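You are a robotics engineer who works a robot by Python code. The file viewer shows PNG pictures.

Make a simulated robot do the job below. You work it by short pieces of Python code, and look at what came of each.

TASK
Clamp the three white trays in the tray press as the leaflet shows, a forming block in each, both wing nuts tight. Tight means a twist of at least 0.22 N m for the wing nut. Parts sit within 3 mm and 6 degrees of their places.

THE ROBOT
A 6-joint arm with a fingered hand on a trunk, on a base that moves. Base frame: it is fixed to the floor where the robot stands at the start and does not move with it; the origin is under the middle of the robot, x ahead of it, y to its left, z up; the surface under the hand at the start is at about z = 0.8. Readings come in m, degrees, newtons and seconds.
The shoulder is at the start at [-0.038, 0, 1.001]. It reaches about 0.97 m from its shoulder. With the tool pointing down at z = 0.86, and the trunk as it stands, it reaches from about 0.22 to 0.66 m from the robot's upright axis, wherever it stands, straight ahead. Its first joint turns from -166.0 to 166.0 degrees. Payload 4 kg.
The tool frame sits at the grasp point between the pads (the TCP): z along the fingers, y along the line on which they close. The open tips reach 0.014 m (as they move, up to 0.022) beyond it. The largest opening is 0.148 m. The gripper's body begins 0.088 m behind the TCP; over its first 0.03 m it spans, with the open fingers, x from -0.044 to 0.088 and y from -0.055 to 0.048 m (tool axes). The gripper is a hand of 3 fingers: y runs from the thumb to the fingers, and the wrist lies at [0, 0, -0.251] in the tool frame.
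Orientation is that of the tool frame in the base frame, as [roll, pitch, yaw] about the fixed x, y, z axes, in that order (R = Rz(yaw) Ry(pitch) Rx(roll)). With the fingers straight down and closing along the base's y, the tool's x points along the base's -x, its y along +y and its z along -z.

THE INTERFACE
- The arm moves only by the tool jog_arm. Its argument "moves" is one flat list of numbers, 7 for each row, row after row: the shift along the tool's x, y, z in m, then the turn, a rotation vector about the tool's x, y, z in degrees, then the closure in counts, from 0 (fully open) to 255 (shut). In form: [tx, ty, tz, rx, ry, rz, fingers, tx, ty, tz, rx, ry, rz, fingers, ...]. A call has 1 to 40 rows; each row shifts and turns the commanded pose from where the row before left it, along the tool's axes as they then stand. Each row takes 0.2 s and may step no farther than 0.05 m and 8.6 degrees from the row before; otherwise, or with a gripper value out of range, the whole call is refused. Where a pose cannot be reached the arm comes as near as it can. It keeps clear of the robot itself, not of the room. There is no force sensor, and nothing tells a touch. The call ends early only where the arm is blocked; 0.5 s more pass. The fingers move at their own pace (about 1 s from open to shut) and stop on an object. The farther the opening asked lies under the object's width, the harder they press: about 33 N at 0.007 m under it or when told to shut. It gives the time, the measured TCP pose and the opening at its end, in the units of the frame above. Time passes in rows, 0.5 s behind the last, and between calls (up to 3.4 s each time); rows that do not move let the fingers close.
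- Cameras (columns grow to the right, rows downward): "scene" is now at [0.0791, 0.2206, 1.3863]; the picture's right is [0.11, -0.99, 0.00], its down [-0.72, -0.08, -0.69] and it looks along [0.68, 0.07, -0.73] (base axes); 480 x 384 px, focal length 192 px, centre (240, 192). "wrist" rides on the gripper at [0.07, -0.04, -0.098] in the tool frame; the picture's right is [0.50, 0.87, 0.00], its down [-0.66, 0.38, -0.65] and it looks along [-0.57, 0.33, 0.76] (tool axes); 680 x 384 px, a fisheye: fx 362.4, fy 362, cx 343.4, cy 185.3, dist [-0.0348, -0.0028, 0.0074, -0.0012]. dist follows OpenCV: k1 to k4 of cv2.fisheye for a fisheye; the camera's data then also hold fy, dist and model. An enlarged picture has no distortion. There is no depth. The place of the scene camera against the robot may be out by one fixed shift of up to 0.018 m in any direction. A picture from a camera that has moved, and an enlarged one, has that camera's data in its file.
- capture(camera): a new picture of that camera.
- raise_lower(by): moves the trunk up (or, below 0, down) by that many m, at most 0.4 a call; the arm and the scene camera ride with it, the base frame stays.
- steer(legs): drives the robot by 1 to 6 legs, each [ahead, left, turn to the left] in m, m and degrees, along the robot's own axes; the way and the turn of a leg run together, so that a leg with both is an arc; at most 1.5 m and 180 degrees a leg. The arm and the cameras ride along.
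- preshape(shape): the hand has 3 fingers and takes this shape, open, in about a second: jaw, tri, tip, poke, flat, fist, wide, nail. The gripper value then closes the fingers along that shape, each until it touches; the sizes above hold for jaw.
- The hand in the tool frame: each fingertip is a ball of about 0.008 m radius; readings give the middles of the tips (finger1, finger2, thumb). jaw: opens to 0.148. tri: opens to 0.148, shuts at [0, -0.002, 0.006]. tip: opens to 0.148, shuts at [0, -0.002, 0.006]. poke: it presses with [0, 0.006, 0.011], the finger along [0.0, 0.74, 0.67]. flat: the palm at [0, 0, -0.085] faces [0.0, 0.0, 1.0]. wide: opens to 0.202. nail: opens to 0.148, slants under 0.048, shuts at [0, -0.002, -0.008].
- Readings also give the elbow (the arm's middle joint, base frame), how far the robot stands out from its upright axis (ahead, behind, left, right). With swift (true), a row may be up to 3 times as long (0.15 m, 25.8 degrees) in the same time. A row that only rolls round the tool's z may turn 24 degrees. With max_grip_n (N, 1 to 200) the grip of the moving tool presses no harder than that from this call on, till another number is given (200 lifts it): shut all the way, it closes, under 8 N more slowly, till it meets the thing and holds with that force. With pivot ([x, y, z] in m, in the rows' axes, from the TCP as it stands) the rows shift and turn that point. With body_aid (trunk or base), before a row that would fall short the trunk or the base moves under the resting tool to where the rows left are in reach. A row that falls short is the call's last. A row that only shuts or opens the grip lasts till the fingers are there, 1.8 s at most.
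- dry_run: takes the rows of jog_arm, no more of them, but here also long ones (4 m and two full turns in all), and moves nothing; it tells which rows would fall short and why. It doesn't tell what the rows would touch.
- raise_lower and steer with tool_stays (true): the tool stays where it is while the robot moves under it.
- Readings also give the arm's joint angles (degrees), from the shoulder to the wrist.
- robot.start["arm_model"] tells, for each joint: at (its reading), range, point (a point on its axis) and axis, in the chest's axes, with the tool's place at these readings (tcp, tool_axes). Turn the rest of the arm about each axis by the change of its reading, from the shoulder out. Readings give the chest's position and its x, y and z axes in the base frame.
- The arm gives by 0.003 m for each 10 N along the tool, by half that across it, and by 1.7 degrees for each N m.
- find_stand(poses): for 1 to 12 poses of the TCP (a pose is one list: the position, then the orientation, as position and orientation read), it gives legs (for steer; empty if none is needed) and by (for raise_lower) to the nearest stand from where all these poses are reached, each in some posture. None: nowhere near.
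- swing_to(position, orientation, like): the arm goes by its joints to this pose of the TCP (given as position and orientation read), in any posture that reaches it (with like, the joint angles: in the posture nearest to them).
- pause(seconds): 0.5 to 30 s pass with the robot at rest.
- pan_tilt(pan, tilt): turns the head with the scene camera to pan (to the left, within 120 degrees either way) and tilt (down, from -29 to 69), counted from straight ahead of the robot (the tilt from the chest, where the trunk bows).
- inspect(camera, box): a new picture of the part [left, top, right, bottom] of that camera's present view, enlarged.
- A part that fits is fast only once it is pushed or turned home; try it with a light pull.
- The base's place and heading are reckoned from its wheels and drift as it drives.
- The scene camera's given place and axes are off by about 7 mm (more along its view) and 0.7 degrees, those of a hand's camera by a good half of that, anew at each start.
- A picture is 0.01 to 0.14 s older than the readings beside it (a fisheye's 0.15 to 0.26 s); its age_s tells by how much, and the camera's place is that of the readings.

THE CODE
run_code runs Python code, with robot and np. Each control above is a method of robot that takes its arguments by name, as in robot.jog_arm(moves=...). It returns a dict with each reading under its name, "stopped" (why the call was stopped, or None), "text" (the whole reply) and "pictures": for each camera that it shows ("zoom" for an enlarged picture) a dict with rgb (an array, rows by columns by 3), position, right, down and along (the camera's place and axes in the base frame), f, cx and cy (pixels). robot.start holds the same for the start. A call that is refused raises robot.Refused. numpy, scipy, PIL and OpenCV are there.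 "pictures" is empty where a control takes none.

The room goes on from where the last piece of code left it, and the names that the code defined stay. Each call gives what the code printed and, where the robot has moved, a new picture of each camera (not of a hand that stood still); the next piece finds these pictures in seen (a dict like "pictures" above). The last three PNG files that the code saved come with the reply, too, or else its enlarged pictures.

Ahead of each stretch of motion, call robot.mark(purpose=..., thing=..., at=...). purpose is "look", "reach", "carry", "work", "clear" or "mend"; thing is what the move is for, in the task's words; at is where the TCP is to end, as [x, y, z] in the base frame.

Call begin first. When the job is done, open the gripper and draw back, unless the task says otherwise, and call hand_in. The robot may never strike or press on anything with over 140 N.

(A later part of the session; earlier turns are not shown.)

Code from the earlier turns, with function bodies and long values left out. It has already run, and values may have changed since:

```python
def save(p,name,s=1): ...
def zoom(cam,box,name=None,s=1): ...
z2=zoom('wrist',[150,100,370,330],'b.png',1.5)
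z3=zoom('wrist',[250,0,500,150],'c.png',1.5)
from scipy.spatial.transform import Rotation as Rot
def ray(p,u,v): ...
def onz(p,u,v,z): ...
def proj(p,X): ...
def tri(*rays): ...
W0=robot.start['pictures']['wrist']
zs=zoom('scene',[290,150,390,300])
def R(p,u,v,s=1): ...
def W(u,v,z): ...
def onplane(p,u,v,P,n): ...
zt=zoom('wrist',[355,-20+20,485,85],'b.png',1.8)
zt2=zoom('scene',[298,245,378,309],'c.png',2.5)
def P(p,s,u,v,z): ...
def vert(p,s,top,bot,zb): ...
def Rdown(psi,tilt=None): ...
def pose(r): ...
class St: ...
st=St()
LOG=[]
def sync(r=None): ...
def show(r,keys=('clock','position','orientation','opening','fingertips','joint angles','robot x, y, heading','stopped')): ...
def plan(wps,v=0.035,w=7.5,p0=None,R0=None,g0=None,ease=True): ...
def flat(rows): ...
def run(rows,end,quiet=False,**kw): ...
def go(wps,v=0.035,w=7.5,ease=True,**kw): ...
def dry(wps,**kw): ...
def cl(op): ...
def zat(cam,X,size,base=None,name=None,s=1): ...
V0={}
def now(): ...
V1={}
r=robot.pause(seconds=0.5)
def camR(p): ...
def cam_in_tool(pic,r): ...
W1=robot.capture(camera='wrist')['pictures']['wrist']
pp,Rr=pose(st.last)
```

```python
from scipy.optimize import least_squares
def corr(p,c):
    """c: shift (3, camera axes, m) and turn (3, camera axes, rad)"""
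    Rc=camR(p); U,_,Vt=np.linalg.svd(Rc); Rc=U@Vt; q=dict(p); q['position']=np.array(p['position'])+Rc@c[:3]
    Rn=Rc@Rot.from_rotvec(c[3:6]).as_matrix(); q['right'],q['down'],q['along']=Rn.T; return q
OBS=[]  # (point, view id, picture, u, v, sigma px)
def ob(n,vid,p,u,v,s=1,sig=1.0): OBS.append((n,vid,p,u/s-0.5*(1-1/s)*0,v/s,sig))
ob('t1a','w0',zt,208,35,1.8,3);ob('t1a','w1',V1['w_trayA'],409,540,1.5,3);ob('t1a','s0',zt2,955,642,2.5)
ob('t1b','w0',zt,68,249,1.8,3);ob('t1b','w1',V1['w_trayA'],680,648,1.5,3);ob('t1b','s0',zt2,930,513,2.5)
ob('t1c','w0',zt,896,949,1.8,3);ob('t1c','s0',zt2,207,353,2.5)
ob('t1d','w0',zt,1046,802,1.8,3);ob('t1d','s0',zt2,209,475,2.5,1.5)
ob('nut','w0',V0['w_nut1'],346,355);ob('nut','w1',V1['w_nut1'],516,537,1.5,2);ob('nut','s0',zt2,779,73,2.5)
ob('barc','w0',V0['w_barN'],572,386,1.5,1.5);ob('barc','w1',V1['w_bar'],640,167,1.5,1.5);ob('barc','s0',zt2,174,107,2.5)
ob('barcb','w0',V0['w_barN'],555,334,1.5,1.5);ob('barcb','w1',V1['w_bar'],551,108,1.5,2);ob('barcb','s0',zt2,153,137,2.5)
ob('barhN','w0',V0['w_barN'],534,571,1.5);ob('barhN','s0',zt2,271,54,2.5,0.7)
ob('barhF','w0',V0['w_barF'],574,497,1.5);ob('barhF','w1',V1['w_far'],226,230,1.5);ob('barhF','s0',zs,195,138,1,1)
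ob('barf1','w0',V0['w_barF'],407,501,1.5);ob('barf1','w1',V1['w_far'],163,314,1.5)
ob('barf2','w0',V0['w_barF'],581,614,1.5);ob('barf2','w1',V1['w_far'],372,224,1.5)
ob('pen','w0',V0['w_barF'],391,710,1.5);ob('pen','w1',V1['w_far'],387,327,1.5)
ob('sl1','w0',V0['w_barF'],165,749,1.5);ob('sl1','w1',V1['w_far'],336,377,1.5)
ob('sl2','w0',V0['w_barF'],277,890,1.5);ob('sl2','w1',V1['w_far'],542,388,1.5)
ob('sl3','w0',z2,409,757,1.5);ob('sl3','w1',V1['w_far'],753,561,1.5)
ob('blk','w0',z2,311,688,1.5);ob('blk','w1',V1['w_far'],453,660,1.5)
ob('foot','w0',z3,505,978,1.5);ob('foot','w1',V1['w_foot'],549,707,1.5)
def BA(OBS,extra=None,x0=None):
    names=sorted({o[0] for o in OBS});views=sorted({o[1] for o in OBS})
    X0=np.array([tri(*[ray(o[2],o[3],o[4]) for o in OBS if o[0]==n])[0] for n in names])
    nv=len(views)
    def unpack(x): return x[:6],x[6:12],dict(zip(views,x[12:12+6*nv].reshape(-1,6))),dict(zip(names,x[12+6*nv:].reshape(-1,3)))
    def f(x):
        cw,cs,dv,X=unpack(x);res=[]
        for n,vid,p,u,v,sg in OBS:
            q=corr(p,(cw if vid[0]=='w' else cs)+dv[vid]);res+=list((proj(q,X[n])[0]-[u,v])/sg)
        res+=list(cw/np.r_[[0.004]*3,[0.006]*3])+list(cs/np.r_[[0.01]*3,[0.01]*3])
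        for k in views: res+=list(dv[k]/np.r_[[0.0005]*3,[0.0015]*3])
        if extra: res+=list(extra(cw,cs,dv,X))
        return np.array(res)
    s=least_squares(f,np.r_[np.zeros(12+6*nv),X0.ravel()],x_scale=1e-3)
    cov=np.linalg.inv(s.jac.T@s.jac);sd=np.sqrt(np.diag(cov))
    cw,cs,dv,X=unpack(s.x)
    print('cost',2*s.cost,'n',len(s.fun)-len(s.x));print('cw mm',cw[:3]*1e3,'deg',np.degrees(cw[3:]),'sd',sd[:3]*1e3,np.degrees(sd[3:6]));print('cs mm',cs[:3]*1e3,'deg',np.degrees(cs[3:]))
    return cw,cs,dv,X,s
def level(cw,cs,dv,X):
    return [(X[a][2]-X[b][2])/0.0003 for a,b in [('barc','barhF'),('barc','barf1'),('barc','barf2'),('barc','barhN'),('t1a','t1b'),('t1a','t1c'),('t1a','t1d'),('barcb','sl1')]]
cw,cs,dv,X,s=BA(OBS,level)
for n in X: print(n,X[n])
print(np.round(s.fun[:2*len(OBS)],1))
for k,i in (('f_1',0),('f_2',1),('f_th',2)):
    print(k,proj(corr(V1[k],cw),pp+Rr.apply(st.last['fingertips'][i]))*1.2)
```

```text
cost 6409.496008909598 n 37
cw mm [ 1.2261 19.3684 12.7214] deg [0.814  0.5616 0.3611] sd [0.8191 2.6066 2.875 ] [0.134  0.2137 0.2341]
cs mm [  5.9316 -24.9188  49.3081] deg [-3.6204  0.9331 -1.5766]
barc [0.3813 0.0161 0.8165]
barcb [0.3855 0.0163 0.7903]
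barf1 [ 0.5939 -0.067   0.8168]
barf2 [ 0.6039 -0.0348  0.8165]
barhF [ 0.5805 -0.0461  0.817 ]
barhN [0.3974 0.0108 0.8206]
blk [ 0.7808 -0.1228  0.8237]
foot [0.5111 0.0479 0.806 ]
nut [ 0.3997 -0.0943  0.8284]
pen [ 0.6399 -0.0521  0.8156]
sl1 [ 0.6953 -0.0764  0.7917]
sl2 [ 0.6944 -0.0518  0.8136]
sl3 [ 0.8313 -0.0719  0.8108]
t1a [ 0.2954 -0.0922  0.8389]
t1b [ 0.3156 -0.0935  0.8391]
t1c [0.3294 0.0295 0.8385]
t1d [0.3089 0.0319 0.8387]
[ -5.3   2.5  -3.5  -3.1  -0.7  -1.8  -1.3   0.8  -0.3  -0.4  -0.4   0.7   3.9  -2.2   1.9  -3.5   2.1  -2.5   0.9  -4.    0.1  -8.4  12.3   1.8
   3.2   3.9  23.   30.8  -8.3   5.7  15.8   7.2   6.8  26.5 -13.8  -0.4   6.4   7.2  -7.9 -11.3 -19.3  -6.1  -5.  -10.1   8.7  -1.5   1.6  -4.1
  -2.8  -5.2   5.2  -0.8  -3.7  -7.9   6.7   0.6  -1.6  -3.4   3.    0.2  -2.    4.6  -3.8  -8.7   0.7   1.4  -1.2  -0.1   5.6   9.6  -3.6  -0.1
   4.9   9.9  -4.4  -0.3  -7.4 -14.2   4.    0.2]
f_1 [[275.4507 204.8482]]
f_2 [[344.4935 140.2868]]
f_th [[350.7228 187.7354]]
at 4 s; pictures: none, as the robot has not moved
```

```python
OBS=[o for o in OBS if not (o[0] in('barc','barcb') and o[1]=='w0')]
ob('barc','w0',V0['w_barN'],733,558,1.5,1.5)
ob('barr','w0',V0['w_barN'],572,386,1.5,1.5);ob('barr','s0',zt2,348,166,2.5)
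ob('barrb','w0',V0['w_barN'],555,334,1.5,1.5);ob('barrb','s0',zt2,324,199,2.5)
def level(cw,cs,dv,X):
    return [(X[a][2]-X[b][2])/0.0003 for a,b in [('barc','barhF'),('barc','barf1'),('barc','barf2'),('barc','barhN'),('barc','barr'),('t1a','t1b'),('t1a','t1c'),('t1a','t1d'),('barcb','sl1'),('barcb','barrb')]]
cw,cs,dv,X,s=BA(OBS,level)
for n in X: print(n,X[n])
print(np.round(s.fun[:2*len(OBS)],1)); print({k:(v[:3]*1e3,np.degrees(v[3:])) for k,v in dv.items()})
for k,i in (('f_1',0),('f_2',1),('f_th',2)):
    print(k,proj(corr(V1[k],cw+dv['w1']),pp+Rr.apply(st.last['fingertips'][i]))*1.2)
```

```text
cost 16.91923358607006 n 39
cw mm [-1.8804  4.8392  1.5107] deg [-0.0182  0.0569  0.284 ] sd [0.8849 2.6456 2.8862] [0.1405 0.2107 0.2323]
cs mm [6.209  9.3699 8.5485] deg [ 0.0425  0.096  -0.4467]
barc [0.3752 0.0269 0.8133]
barcb [0.3757 0.027  0.7979]
barf1 [ 0.5939 -0.0701  0.8133]
barf2 [ 0.6034 -0.0364  0.8133]
barhF [ 0.5801 -0.0482  0.8133]
barhN [0.3897 0.0051 0.8132]
barr [ 0.3662 -0.0066  0.8133]
barrb [ 0.3662 -0.0064  0.7979]
blk [ 0.7715 -0.1283  0.8284]
foot [0.5109 0.053  0.8008]
nut [ 0.4003 -0.1023  0.8091]
pen [ 0.6381 -0.0547  0.8144]
sl1 [ 0.6853 -0.0803  0.7979]
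sl2 [ 0.6899 -0.0548  0.8152]
sl3 [ 0.8176 -0.0779  0.8171]
t1a [ 0.286  -0.1011  0.8131]
t1b [ 0.3091 -0.1034  0.8131]
t1c [0.3239 0.0274 0.8131]
t1d [0.3007 0.0303 0.8131]
[-0.2  0.4 -0.4 -0.2  0.1 -0.1  0.1 -0.6  0.1  0.4 -0.4 -0.1 -0.2  0.4 -0.   0.4  0.  -0.3 -0.1 -0.3  0.1 -0.4  0.3  0.   0.2 -0.5 -0.1  0.1  0.1
  0.   0.3  0.   0.3  0.5  0.1 -0.   0.1 -0.1  0.  -0.   0.  -0.1  0.3 -0.2  0.2  1.  -0.9 -0.4  0.1  0.5 -0.4 -0.1 -0.1 -0.4  0.4  0.1  0.   0.1
 -0.1 -0.  -0.5 -1.3  1.1  0.2 -0.2 -0.4  0.1  0.   0.4  1.  -0.4 -0.1  0.2  0.7 -0.2 -0.   0.2  0.3 -0.1  0.  -0.1  0.2 -0.1 -0.  -0.2  0.1]
{'s0': (array([0.0155, 0.0234, 0.0214]), array([ 0.001 ,  0.0022, -0.0101])), 'w0': (array([ 0.0208,  0.1341, -0.0636]), array([-0.0101, -0.0115,  0.0501])), 'w1': (array([-0.0502, -0.0585,  0.0872]), array([ 0.009 ,  0.0151, -0.0324]))}
f_1 [[287.7053 495.0982]]
f_2 [[415.2467 317.9254]]
f_th [[499.9293 491.0455]]
at 4 s; pictures: none, as the robot has not moved
```

```python
sil={'f_2':[(262,275),(273,231),(310,187),(365,159),(413,150),(462,159),(517,186),(554,230),(567,276)],
'f_1':[(300,249),(255,260),(208,292),(168,345),(143,410),(134,460),(145,515),(185,563),(260,600)],
'f_th':[(485,255),(545,280),(598,328),(632,390),(645,460),(635,510),(595,570)]}
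CT0=np.array([0.0707,-0.0406,-0.098])
def toolcam(p,c,ct=None):
    """picture with its camera expressed in the tool frame (nominal mount), corrected by c"""
    a=np.radians(-30);t=np.radians(40.8)
    e=np.array([np.cos(a),np.sin(a),0]);right=np.array([0.5,np.sqrt(3)/2,0]);along=-np.sin(t)*e+np.cos(t)*np.array([0,0,1.]);down=np.cross(along,right)
    q=dict(p);q['position']=CT0 if ct is None else ct;q['right'],q['down'],q['along']=right,down,along
    return corr(q,c)
ft=np.array(st.last['fingertips'])
def f(x):
    res=[]
    for k,i in (('f_1',0),('f_2',1),('f_th',2)):
        q=toolcam(V1[k],cw);e=ft[i]*[1,1,0];e/=np.linalg.norm(e);C=ft[i]+x[0]*e+[0,0,x[1]]+np.r_[x[3:5],0]
        for u,v in sil[k]:
            o,d=R(q,u,v,1.2);res.append(np.linalg.norm(np.cross(C-o,d))-x[2])
    return np.array(res)*1e3
s=least_squares(f,[0,0,0.009,0,0],x_scale=1e-3);print(s.x*1e3,np.round(s.fun,1))
s=least_squares(lambda x:f(np.r_[x,0,0]),[0,0,0.009],x_scale=1e-3);print(s.x*1e3,np.round(s.fun,1))
print(toolcam(W1,cw)['position'])
```

```text
[ -44.7763 -106.1305    0.1534   65.7195  -39.9304] [ 0.  0. -0. -0. -0. -0. -0.  0.  0. -0. -0. -0.  0.  0.  0.  0.  0. -0.  0.  0.  0. -0. -0. -0. -0.]
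[ 2.946   3.9436 10.4073] [ 0.5  0.8  0.7  0.4  0.3  0.6  0.6  0.1 -0.4  0.2  0.4  0.2 -0.1 -0.2 -0.3 -0.1  0.  -0.2 -0.7 -0.7 -0.8 -0.7 -0.3 -0.2 -0. ]
[ 0.0657 -0.0399 -0.1   ]
at 4 s; pictures: none, as the robot has not moved
```

```python
def f(x,full=False):
    dr,dz,a,b,dl=x;res=[]
    for k,i in (('f_1',0),('f_2',1),('f_th',2)):
        q=toolcam(V1[k],cw+np.r_[dl,0,0,0,0,0]);e=ft[i]*[1,1,0];e/=np.linalg.norm(e);l=np.cross([0,0,1.],e);C=ft[i]+dr*e+[0,0,dz]
        M=np.stack([e/b,l/a,np.array([0,0,1.])/b])
        pts=sil[k][1:-1] if k!='f_2' else sil[k]
        for u,v in pts:
            o,d=R(q,u,v,1.2);d2=M@d;d2/=np.linalg.norm(d2)
            res.append((np.linalg.norm(np.cross(M@(C-o),d2))-1)*b*0.14/np.linalg.norm(C-o))
    return np.r_[res,dl*0.3]*1e3
s=least_squares(f,[0,0,0.01,0.008,0],x_scale=1e-3);print(s.x*1e3,np.round(s.fun,1)); print(np.sqrt(np.diag(np.linalg.inv(s.jac.T@s.jac)))*0.25*1e3)
print('lowest',0.006+s.x[1]+s.x[3])
```

```text
[ 3.3367  3.5738 10.669  10.8172  0.5037] [ 0.5  0.4  0.1 -0.1  0.2  0.2 -0.4 -0.4 -0.1 -0.1 -0.2 -0.  -0.   0.3  0.4  0.1 -0.6 -0.4 -0.2  0.2  0.3  0.2]
[0.6713 0.346  0.2031 0.7071 0.0703]
lowest 0.020391036285773385
at 4 s; pictures: none, as the robot has not moved
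```

```python
CW=cw.copy();CS=cs.copy();XP=dict(X)
MT=camR(toolcam(W1,np.zeros(6)))
def toolpose(pic):
    U,_,Vt=np.linalg.svd(camR(pic)@MT.T);Rt=Rot.from_matrix(U@Vt);return np.array(pic['position'])-Rt.apply(CT0),Rt
print(toolpose(W1)[0],toolpose(W1)[1].as_euler('xyz',degrees=True),toolpose(W0)[0],toolpose(W0)[1].as_euler('xyz',degrees=True))
robot.mark(purpose='reach',thing='white tray',at=[0.312,-0.0365,0.816])
r=go([([0.3122,-0.0360,0.845],Rdown(83.55),None,0.02),([0.3122,-0.0360,0.8165],None,None,0.012)])
W2=robot.capture(camera='wrist')['pictures']['wrist'];S2=robot.capture(camera='scene')['pictures']['scene']
print(toolpose(W2)[0],toolpose(W2)[1].as_euler('xyz',degrees=True))
save(W2,'a.png',2)
zoom('wrist',[260,150,440,330],'b.png',1.5)
zat('scene',[0.305,-0.037,0.81],80,corr(S2,CS),'c.png',2.5);
```

```text
[ 0.3043 -0.0387  0.8756] [179.7796   0.2216  83.4703] [ 0.3266 -0.113   1.0563] [ 179.9416    0.0701 -179.9754]
{'clock': 5.6, 'position': [0.3106, -0.036, 0.8161], 'orientation': [180.0, 0.3, 83.5], 'opening': 0.0752, 'fingertips': [[0.0387, 0.0228, 0.0059], [-0.0386, 0.0231, 0.0061], [0.0001, -0.0446, 0.0062]], 'joint angles': [6.1, 5.7, 0.0, 133.3, 2.1, 29.8, -1.3], 'robot x, y, heading': [0.0006, -0.0007, -0.3], 'stopped': None}
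  err mm [-1.6  0.  -0.4] deg [-0.3   0.03 -0.05] 
[ 0.3106 -0.0378  0.8147] [179.9276   0.2722  83.527 ]
at 6 s; pictures: scene, wrist, a.png, b.png, c.png
```

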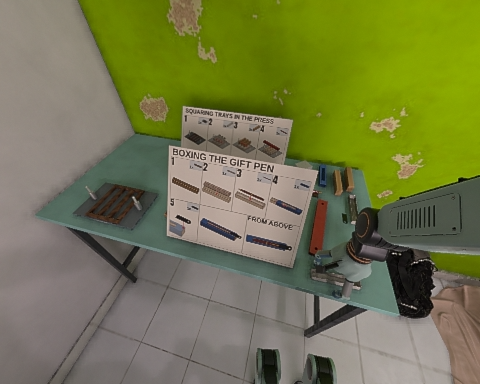

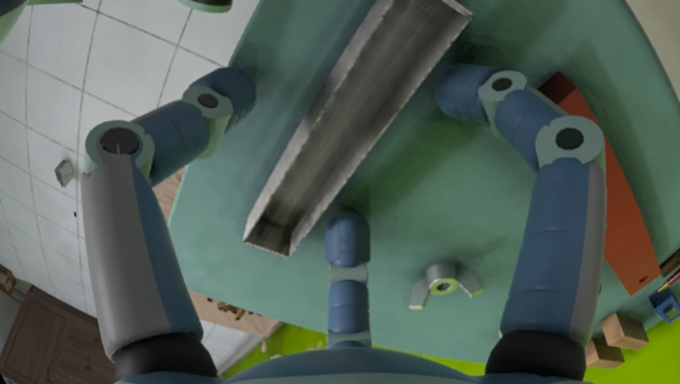

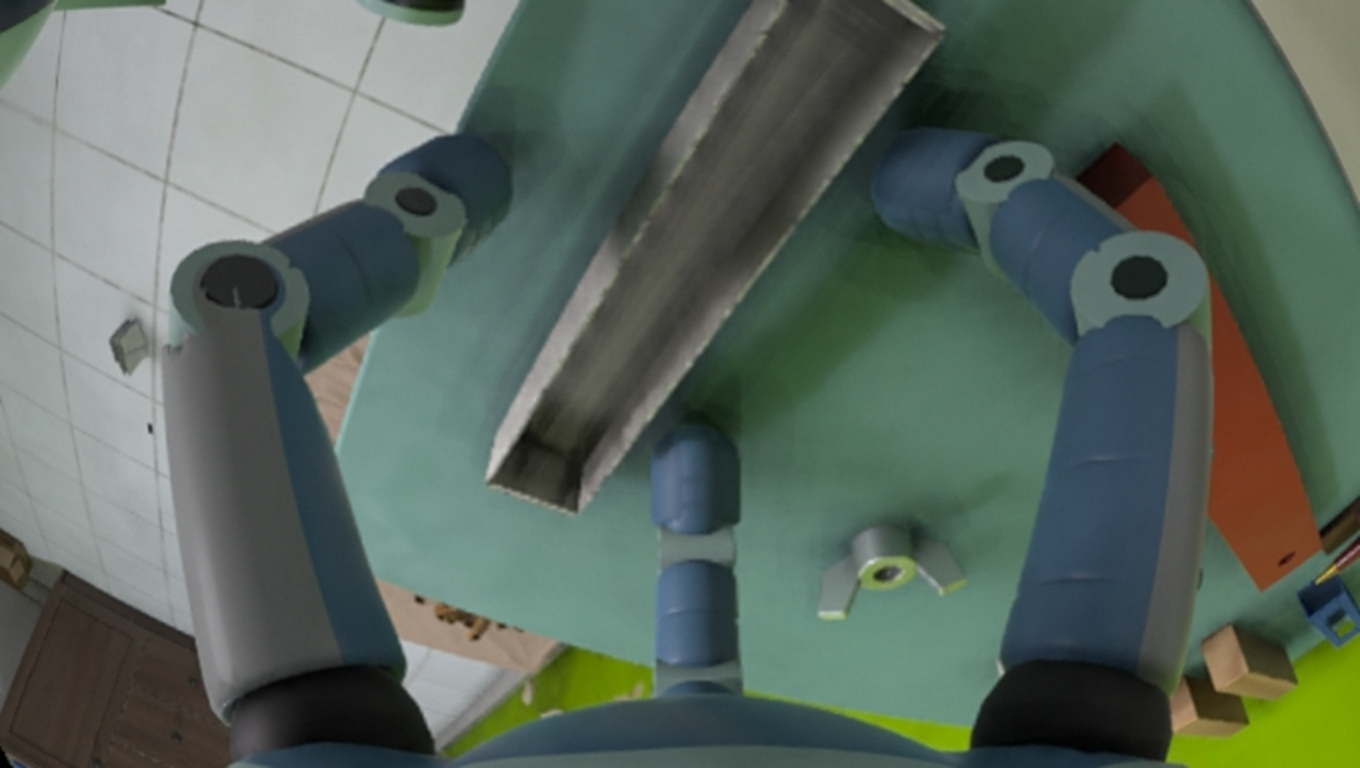

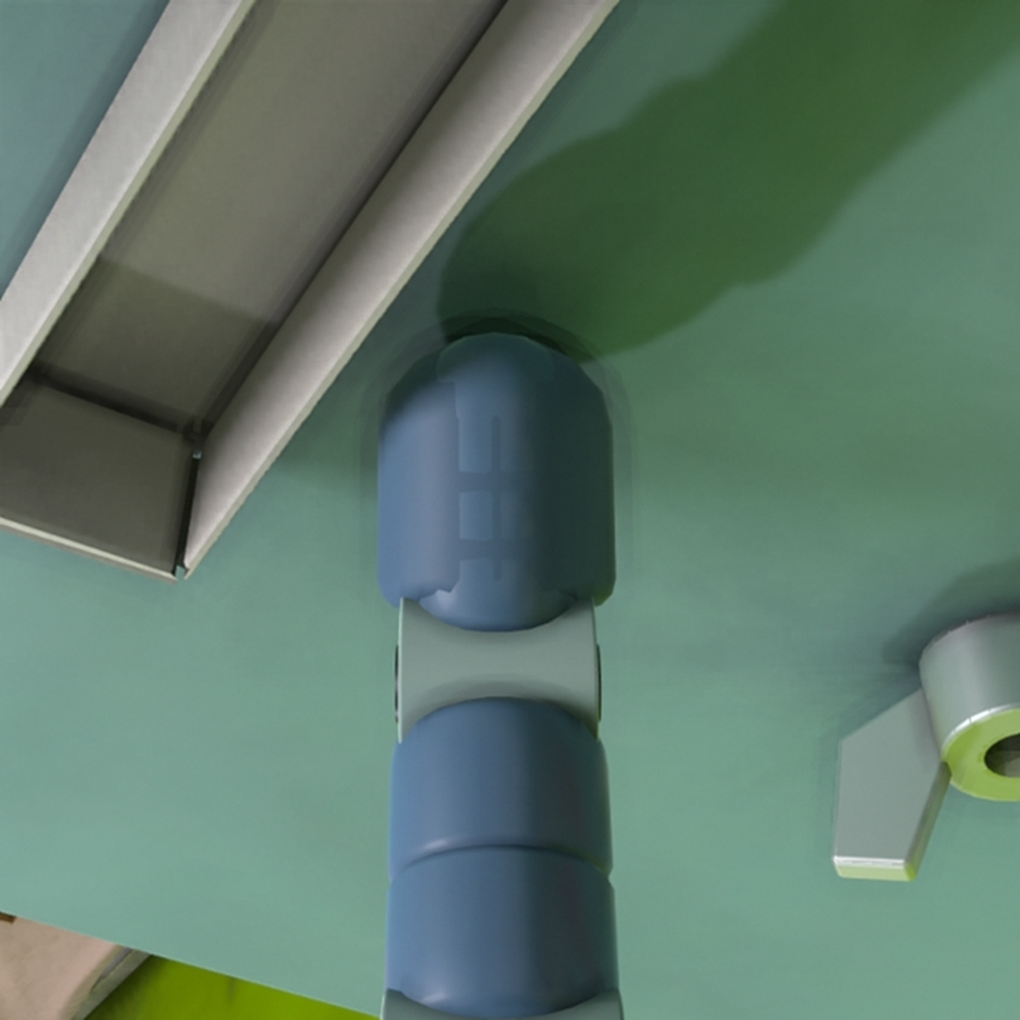

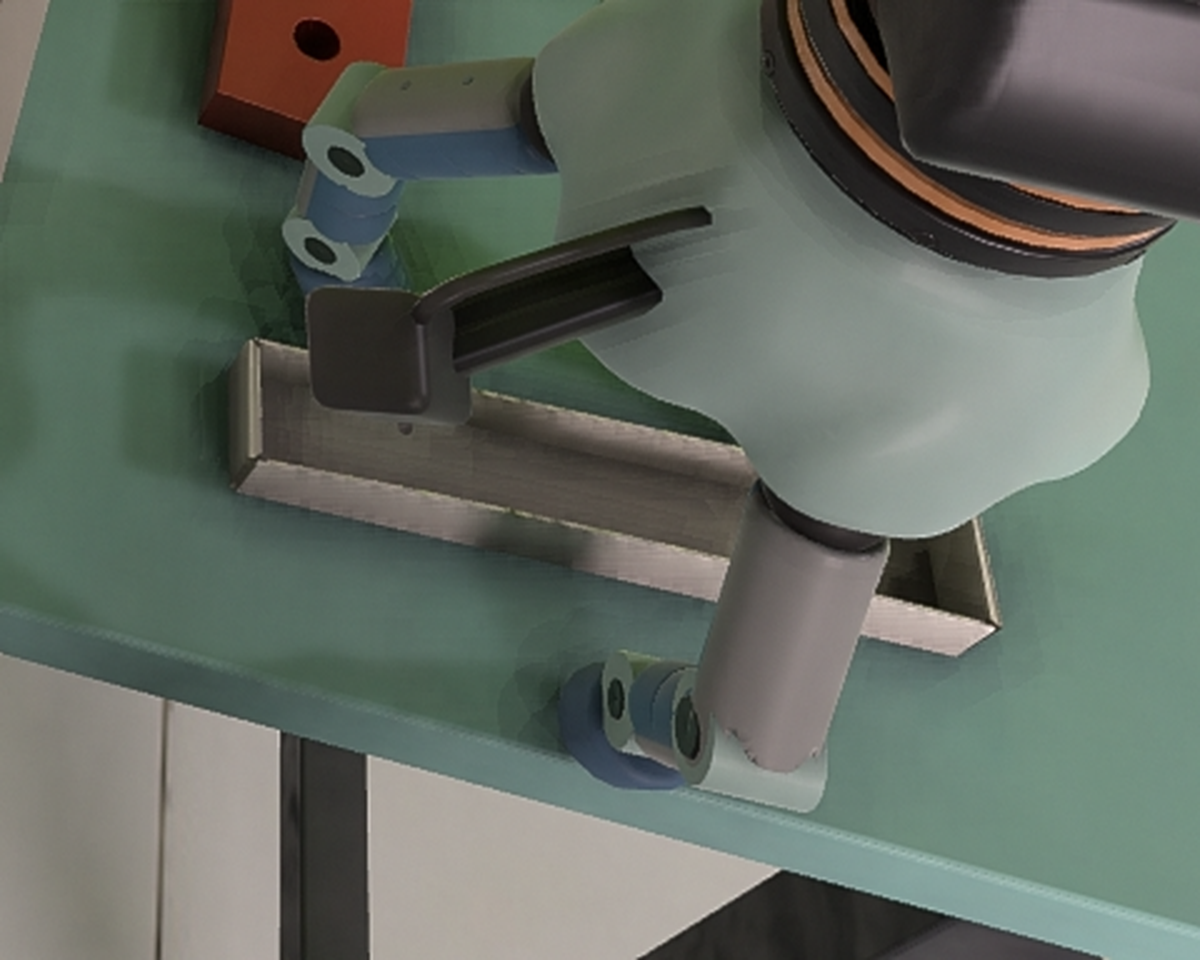

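```python
V2={}
V2['w_A']=zat('wrist',[0.2975,-0.1022,0.808],114,corr(W2,CW)); V2['w_B']=zat('wrist',[0.3123,0.029,0.808],114,corr(W2,CW)); V2['w_nut1']=zat('wrist',[0.4,-0.102,0.808],114,corr(W2,CW))
def grip(g,**kw): return run([[0,0,0,0,0,0,g]],(st.p,st.R,g),**kw)
r=grip(255,max_grip_n=5)
r=robot.pause(seconds=0.5);show(r);st.last=r
W3=robot.capture(camera='wrist')['pictures']['wrist']
save(W3,'a.png',2)
zat('scene',[0.305,-0.037,0.81],80,corr(S2,CS),'c.png',2.5);
```

```text
{'clock': 7.7, 'position': [0.3108, -0.0363, 0.8164], 'orientation': [179.9, 0.3, 83.5], 'opening': 0.035, 'fingertips': [[0.0212, 0.0134, 0.0059], [-0.023, 0.0139, 0.0061], [0.0, -0.025, 0.0061]], 'joint angles': [6.2, 5.6, 0.0, 133.3, 2.1, 29.8, -1.4], 'robot x, y, heading': [0.0006, -0.0007, -0.3], 'stopped': None}
  err mm [-1.4 -0.3 -0.1] deg [-0.31 -0.07 -0.05] 
{'clock': 8.2, 'position': [0.3107, -0.0363, 0.8164], 'orientation': [179.9, 0.3, 83.5], 'opening': 0.0333, 'fingertips': [[0.018, 0.0134, 0.0054], [-0.02, 0.0122, 0.0045], [0.0003, -0.023, 0.006]], 'joint angles': [6.2, 5.6, 0.0, 133.3, 2.1, 29.8, -1.4], 'robot x, y, heading': [0.0006, -0.0007, -0.3], 'stopped': None}
at 8 s; pictures: scene, wrist, a.png, c.png
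```

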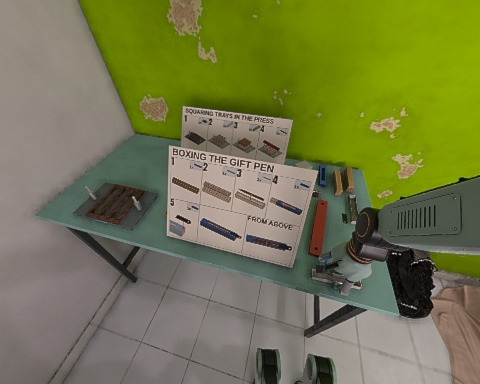

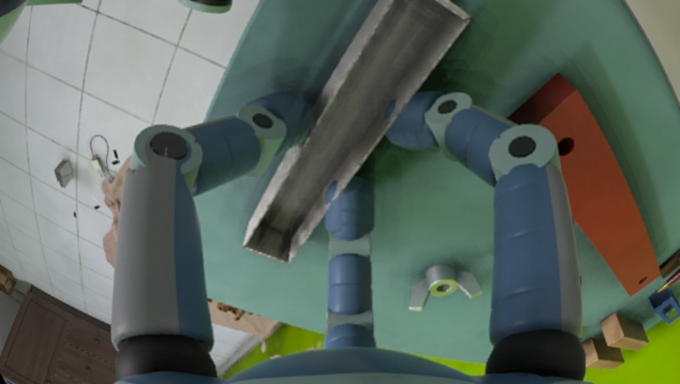

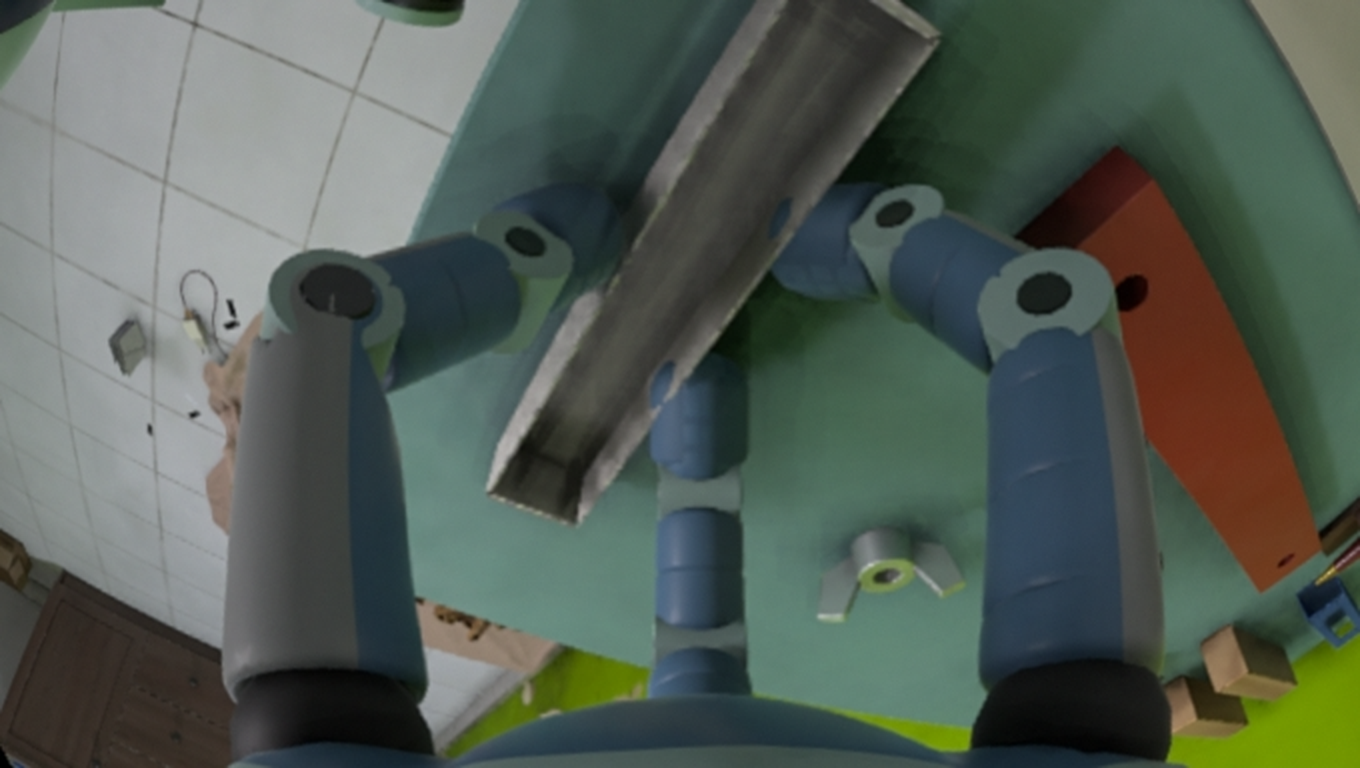

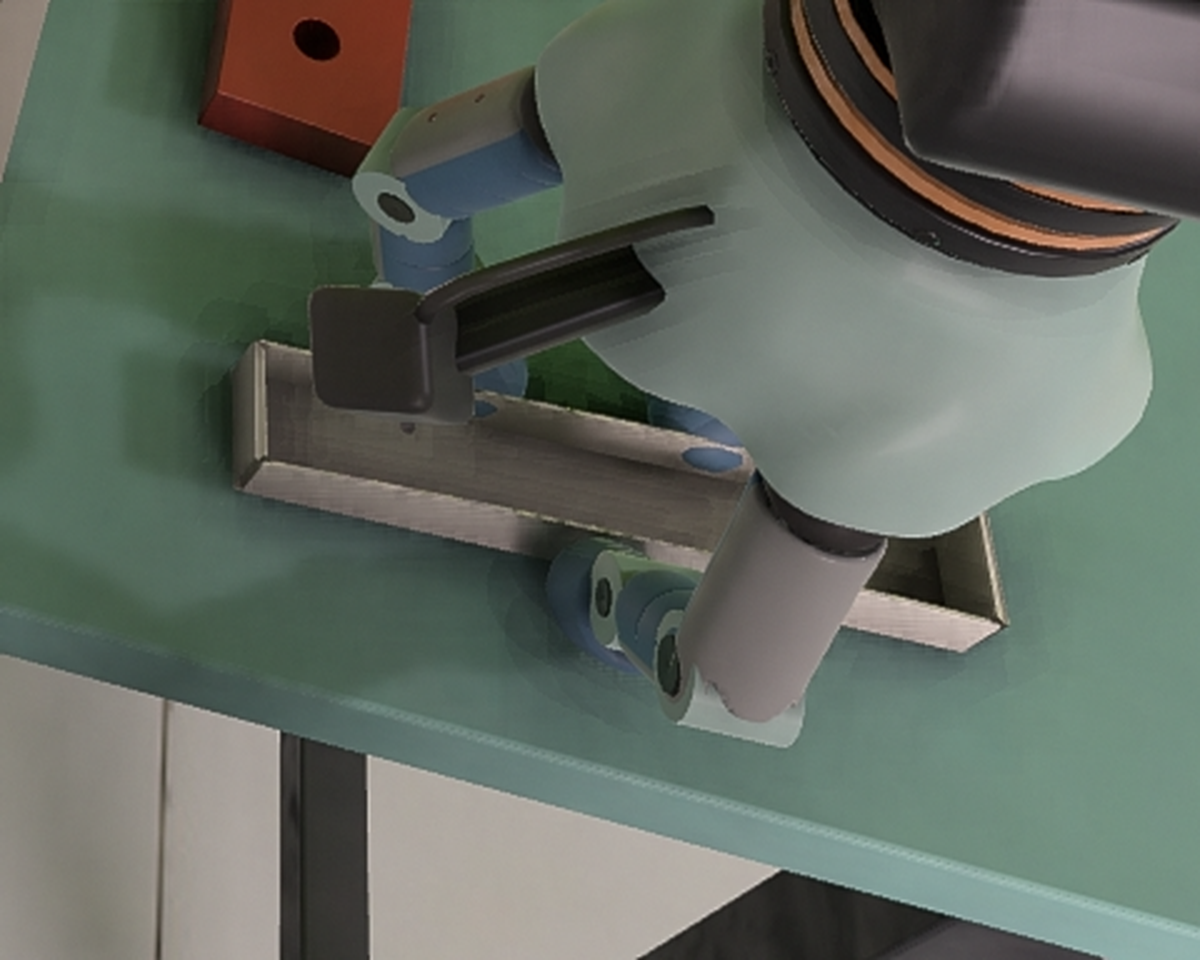

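```python
robot.mark(purpose='carry',thing='white tray',at=[0.52,0.72,0.90])
r=go([([0.3122,-0.036,0.85],None,None,0.015),([0.30,-0.03,0.91],Rdown(55),None),([0.27,0.0,0.99],Rdown(-9),None)])
print(r['stands out'],r['elbow'])
```

```text
{'clock': 11.7, 'position': [0.2696, -0.0017, 0.9906], 'orientation': [-179.8, 0.0, -9.0], 'opening': 0.0323, 'fingertips': [[0.018, 0.013, 0.0054], [-0.0192, 0.012, 0.005], [0.0003, -0.023, 0.006]], 'joint angles': [0.6, -19.0, 0.0, 127.1, 0.3, 60.6, 98.3], 'robot x, y, heading': [0.0006, -0.0007, -0.3], 'stopped': None}
  err mm [-0.4 -1.7  0.6] deg [ 0.2  -0.03  0.  ] 
[0.37, 0.316, 0.332, 0.26] [-0.0491, 0.0005, 1.3773]
at 12 s; pictures: scene, wrist
```

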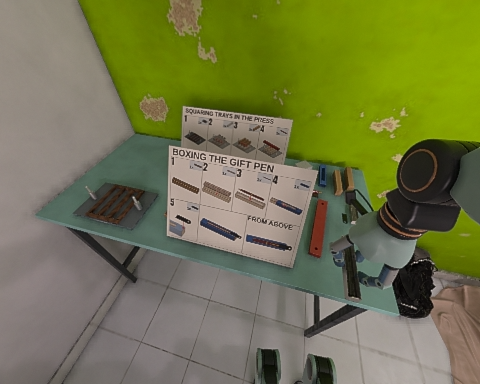

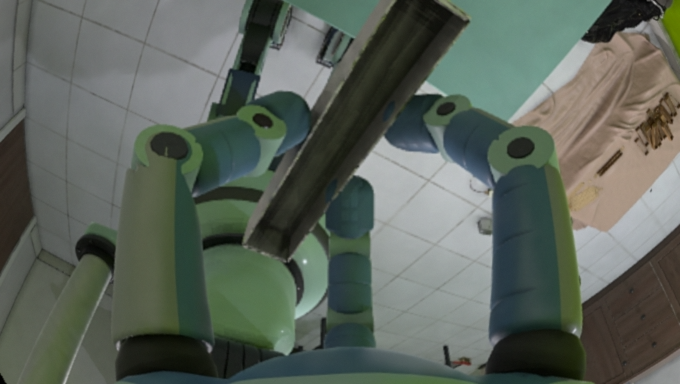

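```python
def base(r=None):
    r=r or st.last; x,y,h=r['robot x, y, heading']; return np.array([x,y,0.]),Rot.from_euler('z',h,degrees=True)
def drive(legs,**kw):
    b0,B0=base(); r=robot.steer(legs=legs,**kw); st.last=r; b1,B1=base(); LOG.append(r)
    if not kw.get('tool_stays'):
        D=B1*B0.inv(); st.p=b1+D.apply(st.p-b0); st.R=D*st.R
    show(r); p,Rm=pose(r); print('  err mm',np.round((p-st.p)*1000,1),'deg',np.round(np.degrees((Rm*st.R.inv()).as_rotvec()),2)); return r
def to(x,y,h=None):
    b,B=base(); d=B.inv().apply([x-b[0],y-b[1],0]); t=0 if h is None else h-st.last['robot x, y, heading'][2]
    d=Rot.from_euler('z',-t/2,degrees=True).apply(d)
    return [float(d[0]),float(d[1]),float(t)]
r=drive([to(0.085,0.56)])
S4=robot.capture(camera='scene')['pictures']['scene']; save(S4,'a.png',2.5)
```

```text
{'clock': 16.9, 'position': [0.3466, 0.5487, 0.9896], 'orientation': [179.8, 0.0, -8.9], 'opening': 0.0323, 'fingertips': [[0.0195, 0.0134, 0.005], [-0.0192, 0.012, 0.005], [0.0003, -0.023, 0.006]], 'joint angles': [0.2, -19.0, 0.0, 127.1, -0.2, 60.6, 98.9], 'robot x, y, heading': [0.0797, 0.5496, 0.3], 'stopped': None}
  err mm [-2.5 -4.4 -0.4] deg [-0.2   0.03 -0.5 ]
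at 17 s; pictures: scene, wrist, a.png
```

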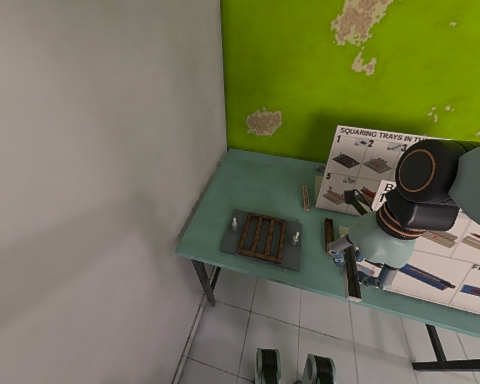

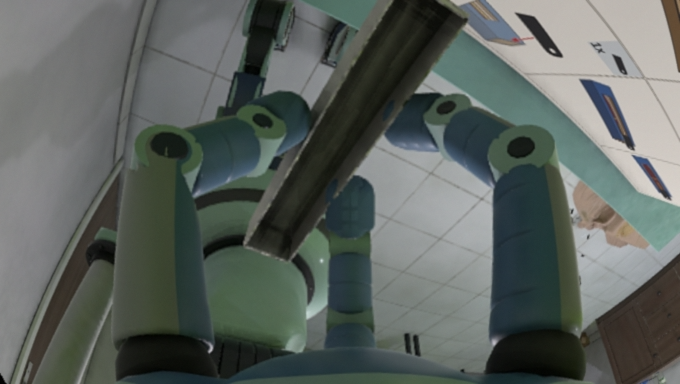

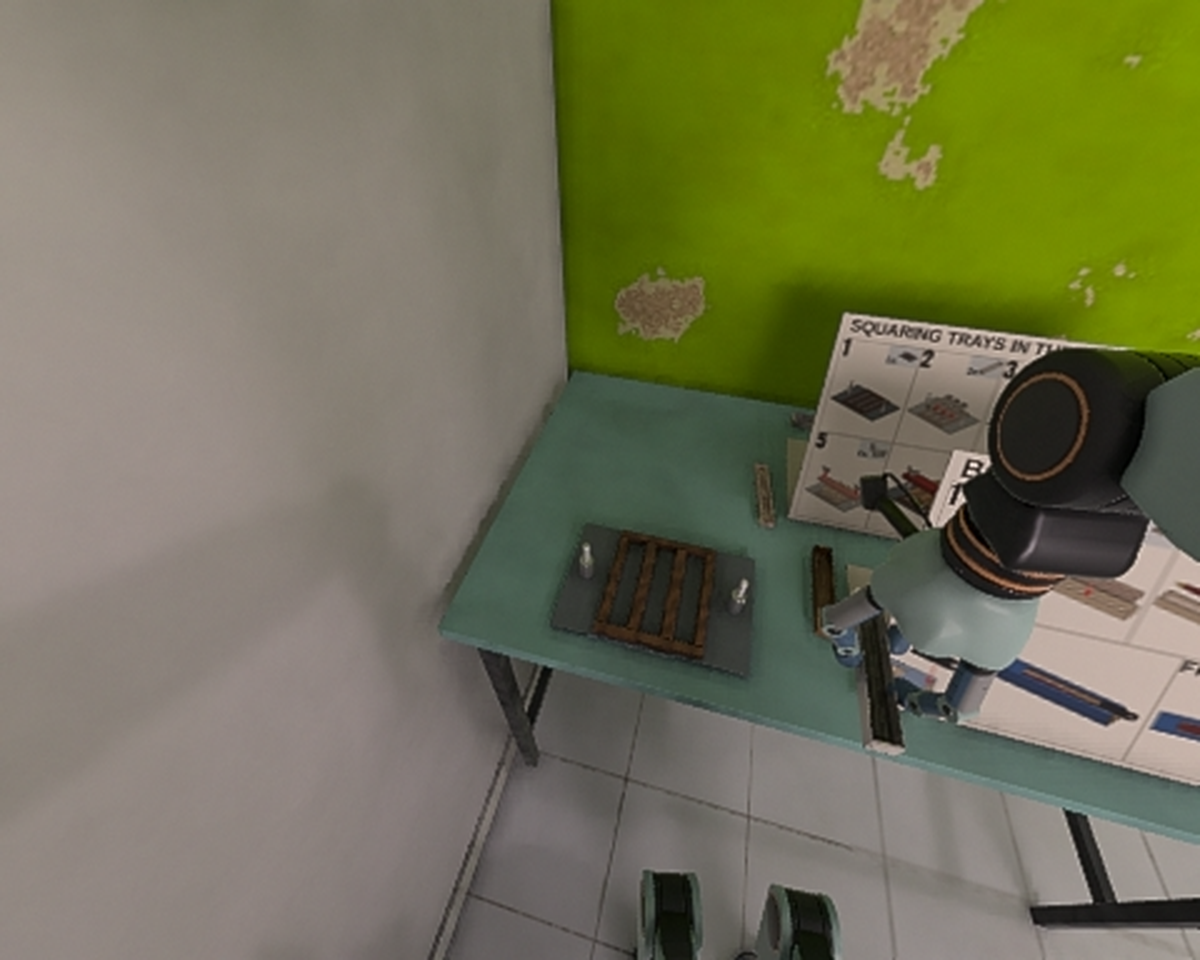

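```python
V4={}
V4['press']=zoom('scene',[218,203,308,275],'a.png',2.5)
V4['back']=zoom('scene',[290,150,370,214],'b.png',2.5)
print(S4['position'],S4['along'])
```

```text
[0.1554 0.771  1.3861] [ 0.681   0.0759 -0.7283]
at 17 s; pictures: a.png, b.png
```

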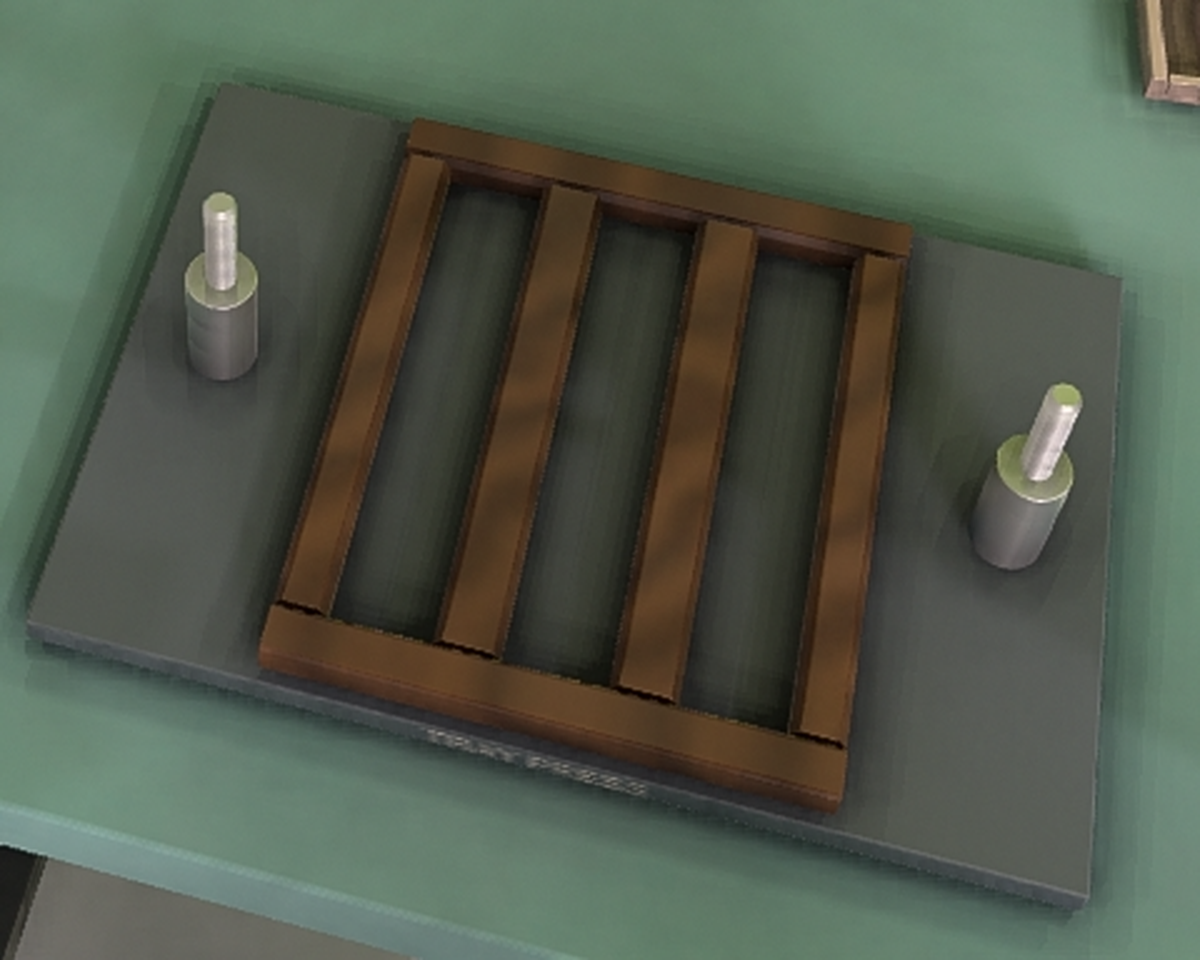

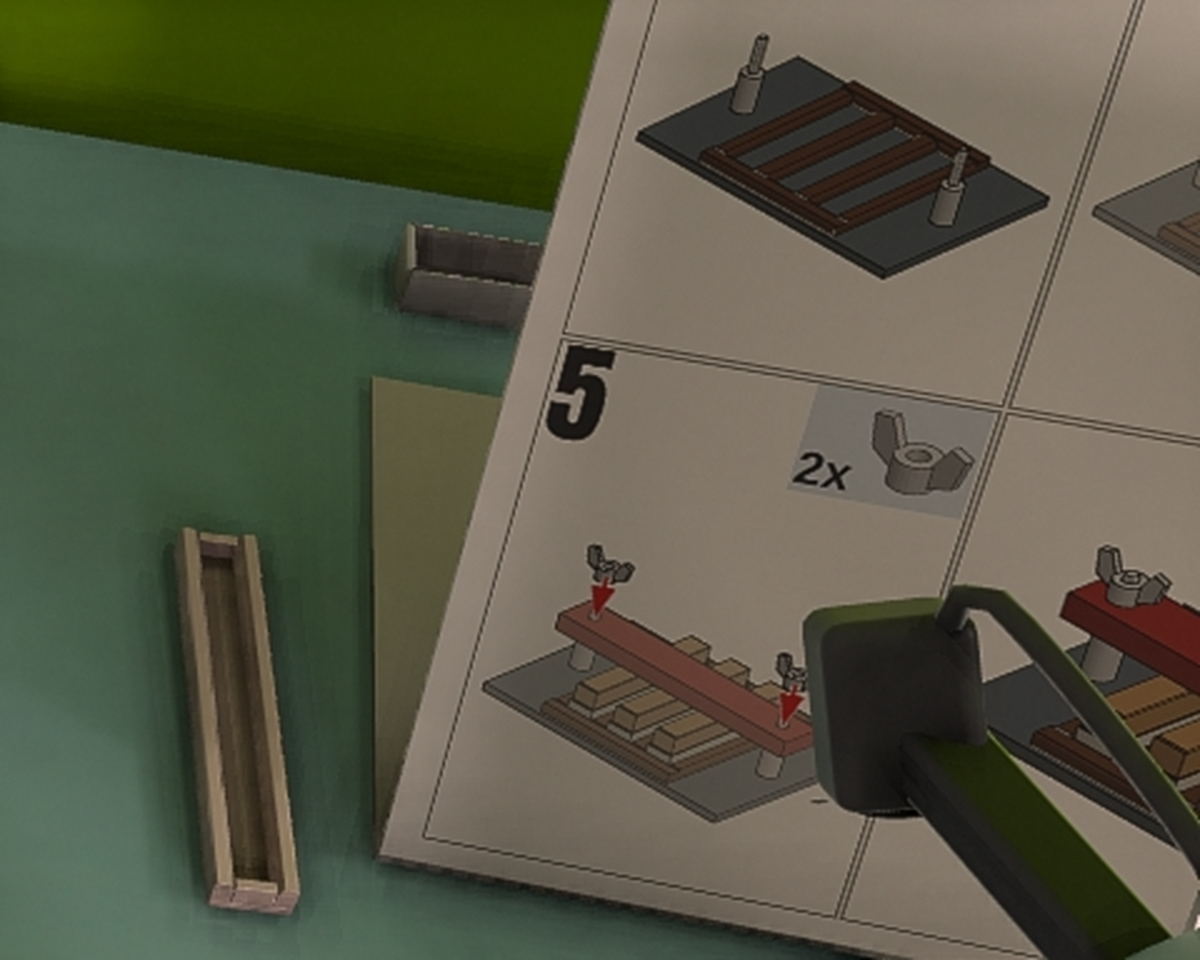

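```python
ZT=0.798
q=corr(V4['press'],CS)
print('plate t',vert(q,2.5,(1089,898),(1083,911),ZT))
zpl=ZT+0.006
pl=np.array([P(q,2.5,*a,zpl) for a in [(221,84),(1120,278),(1089,898),(27,621)]]);print(pl,np.linalg.norm(pl-np.roll(pl,1,0),axis=1))
C=pl.mean(0);ev=(pl[0]+pl[3]-pl[1]-pl[2]);ev/=np.linalg.norm(ev);eu=np.cross(ev,[0,0,1]);print(C,np.degrees(np.arctan2(eu[1],eu[0])))
def loc(X): return np.array([(X-C)@eu,(X-C)@ev,X[2]-ZT])
print('stud',vert(q,2.5,(220,203),(222,350),zpl),vert(q,2.5,(221,280),(222,350),zpl),vert(q,2.5,(1064,395),(1008,537),zpl),vert(q,2.5,(1034,467),(1008,537),zpl))
for a,z in [((220,203),0.0635),((1064,395),0.0635),((221,280),0.0315),((1034,467),0.0315)]: print(loc(P(q,2.5,*a,zpl+z)))
zr=zpl+0.008
for a in [(416,120),(911,226),(843,792),(261,650),(276,602),(319,612),(443,641),(495,653),(619,686),(671,698),(801,732),(845,744),(411,154),(443,160),(554,184),(595,193),(708,220),(750,229),(866,253),(903,260)]: print(a,loc(P(q,2.5,*a,zr)))
q=corr(V4['back'],CS)
print('tray3',P(q,2.5,412,224,ZT+0.0152),P(q,2.5,411,268,ZT+0.0152),P(q,2.5,533,286,ZT+0.0152),P(q,2.5,400,310,ZT))
print('foot',P(q,2.5,373,377,ZT+0.003),'leaf BL',P(q,2.5,380,857,ZT+0.003),'table back',P(q,2.5,0,122,ZT),P(q,2.5,550,212,ZT))
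```

```text
plate t (np.float64(0.006927841150068614), np.float64(0.00030825520333857244))
[[0.5975 0.8327 0.804 ]
 [0.562  0.5877 0.804 ]
 [0.3951 0.6115 0.804 ]
 [0.4316 0.8566 0.804 ]] [0.1676 0.2475 0.1686 0.2478]
[0.4965 0.7221 0.804 ] -8.364081305142191
stud (np.float64(0.06465060253511734), np.float64(0.0003582846773735747)) (np.float64(0.031977632284320046), np.float64(0.0001653691305635472)) (np.float64(0.06448667542501219), np.float64(0.0009191101247507672)) (np.float64(0.03274797547591024), np.float64(0.0007977473662791607))
[0.0013 0.0996 0.0695]
[ 0.0009 -0.0997  0.0695]
[0.0007 0.0996 0.0375]
[ 0.001  -0.0998  0.0375]
(416, 120) [0.0799 0.0672 0.014 ]
(911, 226) [ 0.0804 -0.0675  0.014 ]
(843, 792) [-0.0783 -0.068   0.014 ]
(261, 650) [-0.08    0.0669  0.014 ]
(276, 602) [-0.0675  0.0667  0.014 ]
(319, 612) [-0.0673  0.0563  0.014 ]
(443, 641) [-0.0667  0.0265  0.014 ]
(495, 653) [-0.0664  0.0141  0.014 ]
(619, 686) [-0.0668 -0.0151  0.014 ]
(671, 698) [-0.0666 -0.0272  0.014 ]
(801, 732) [-0.0668 -0.0571  0.014 ]
(845, 744) [-0.067  -0.0671  0.014 ]
(411, 154) [0.0683 0.0659 0.014 ]
(443, 160) [0.0687 0.0571 0.014 ]
(554, 184) [0.0688 0.0266 0.014 ]
(595, 193) [0.0688 0.0154 0.014 ]
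(708, 220) [ 0.0681 -0.0152  0.014 ]
(750, 229) [ 0.0682 -0.0263  0.014 ]
(866, 253) [ 0.0686 -0.0569  0.014 ]
(903, 260) [ 0.069  -0.0665  0.014 ]
tray3 [0.8953 0.4854 0.8132] [0.8735 0.4891 0.8132] [0.8694 0.4537 0.8132] [0.8719 0.4882 0.798 ]
foot [0.8356 0.5025 0.801 ] leaf BL [0.6478 0.5282 0.801 ] table back [0.9531 0.6048 0.798 ] [0.9272 0.433  0.798 ]
at 17 s; pictures: none, as the robot has not moved
```

```python
PC=C.copy();PYAW=-8.4
def pv(u,v,z,C=None,yaw=None):
    C=PC if C is None else C; yaw=PYAW if yaw is None else yaw
    d=Rot.from_euler('z',yaw,degrees=True).apply([u,v,0]); return np.array([C[0]+d[0],C[1]+d[1],z])
sync(); 
robot.mark(purpose='carry',thing='white tray',at=list(pv(0,-0.047,0.826)))
r=go([(pv(-0.02,-0.06,0.925),Rdown(PYAW),None),(pv(0,-0.047,0.895),None,None),(pv(0,-0.047,0.852),None,None,0.02)])
W5=robot.capture(camera='wrist')['pictures']['wrist'];S5=robot.capture(camera='scene')['pictures']['scene']
save(W5,'a.png',2); print(toolpose(W5)[0])
zoom('scene',[218,203,308,275],'b.png',2.5);
```

```text
{'clock': 19.3, 'position': [0.4878, 0.6757, 0.8506], 'orientation': [180.0, -0.1, -8.3], 'opening': 0.0216, 'fingertips': [[0.0167, 0.0088, 0.0052], [-0.0161, 0.0086, 0.0051], [-0.0001, -0.0174, 0.0068]], 'joint angles': [-16.7, 15.1, 0.0, 109.5, -4.6, 44.6, 118.1], 'robot x, y, heading': [0.0796, 0.5493, 0.3], 'stopped': None}
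  err mm [-1.9  0.1 -1.4] deg [-0.01 -0.1   0.1 ] 
[0.4882 0.6775 0.85  ]
at 20 s; pictures: scene, wrist, a.png, b.png
```

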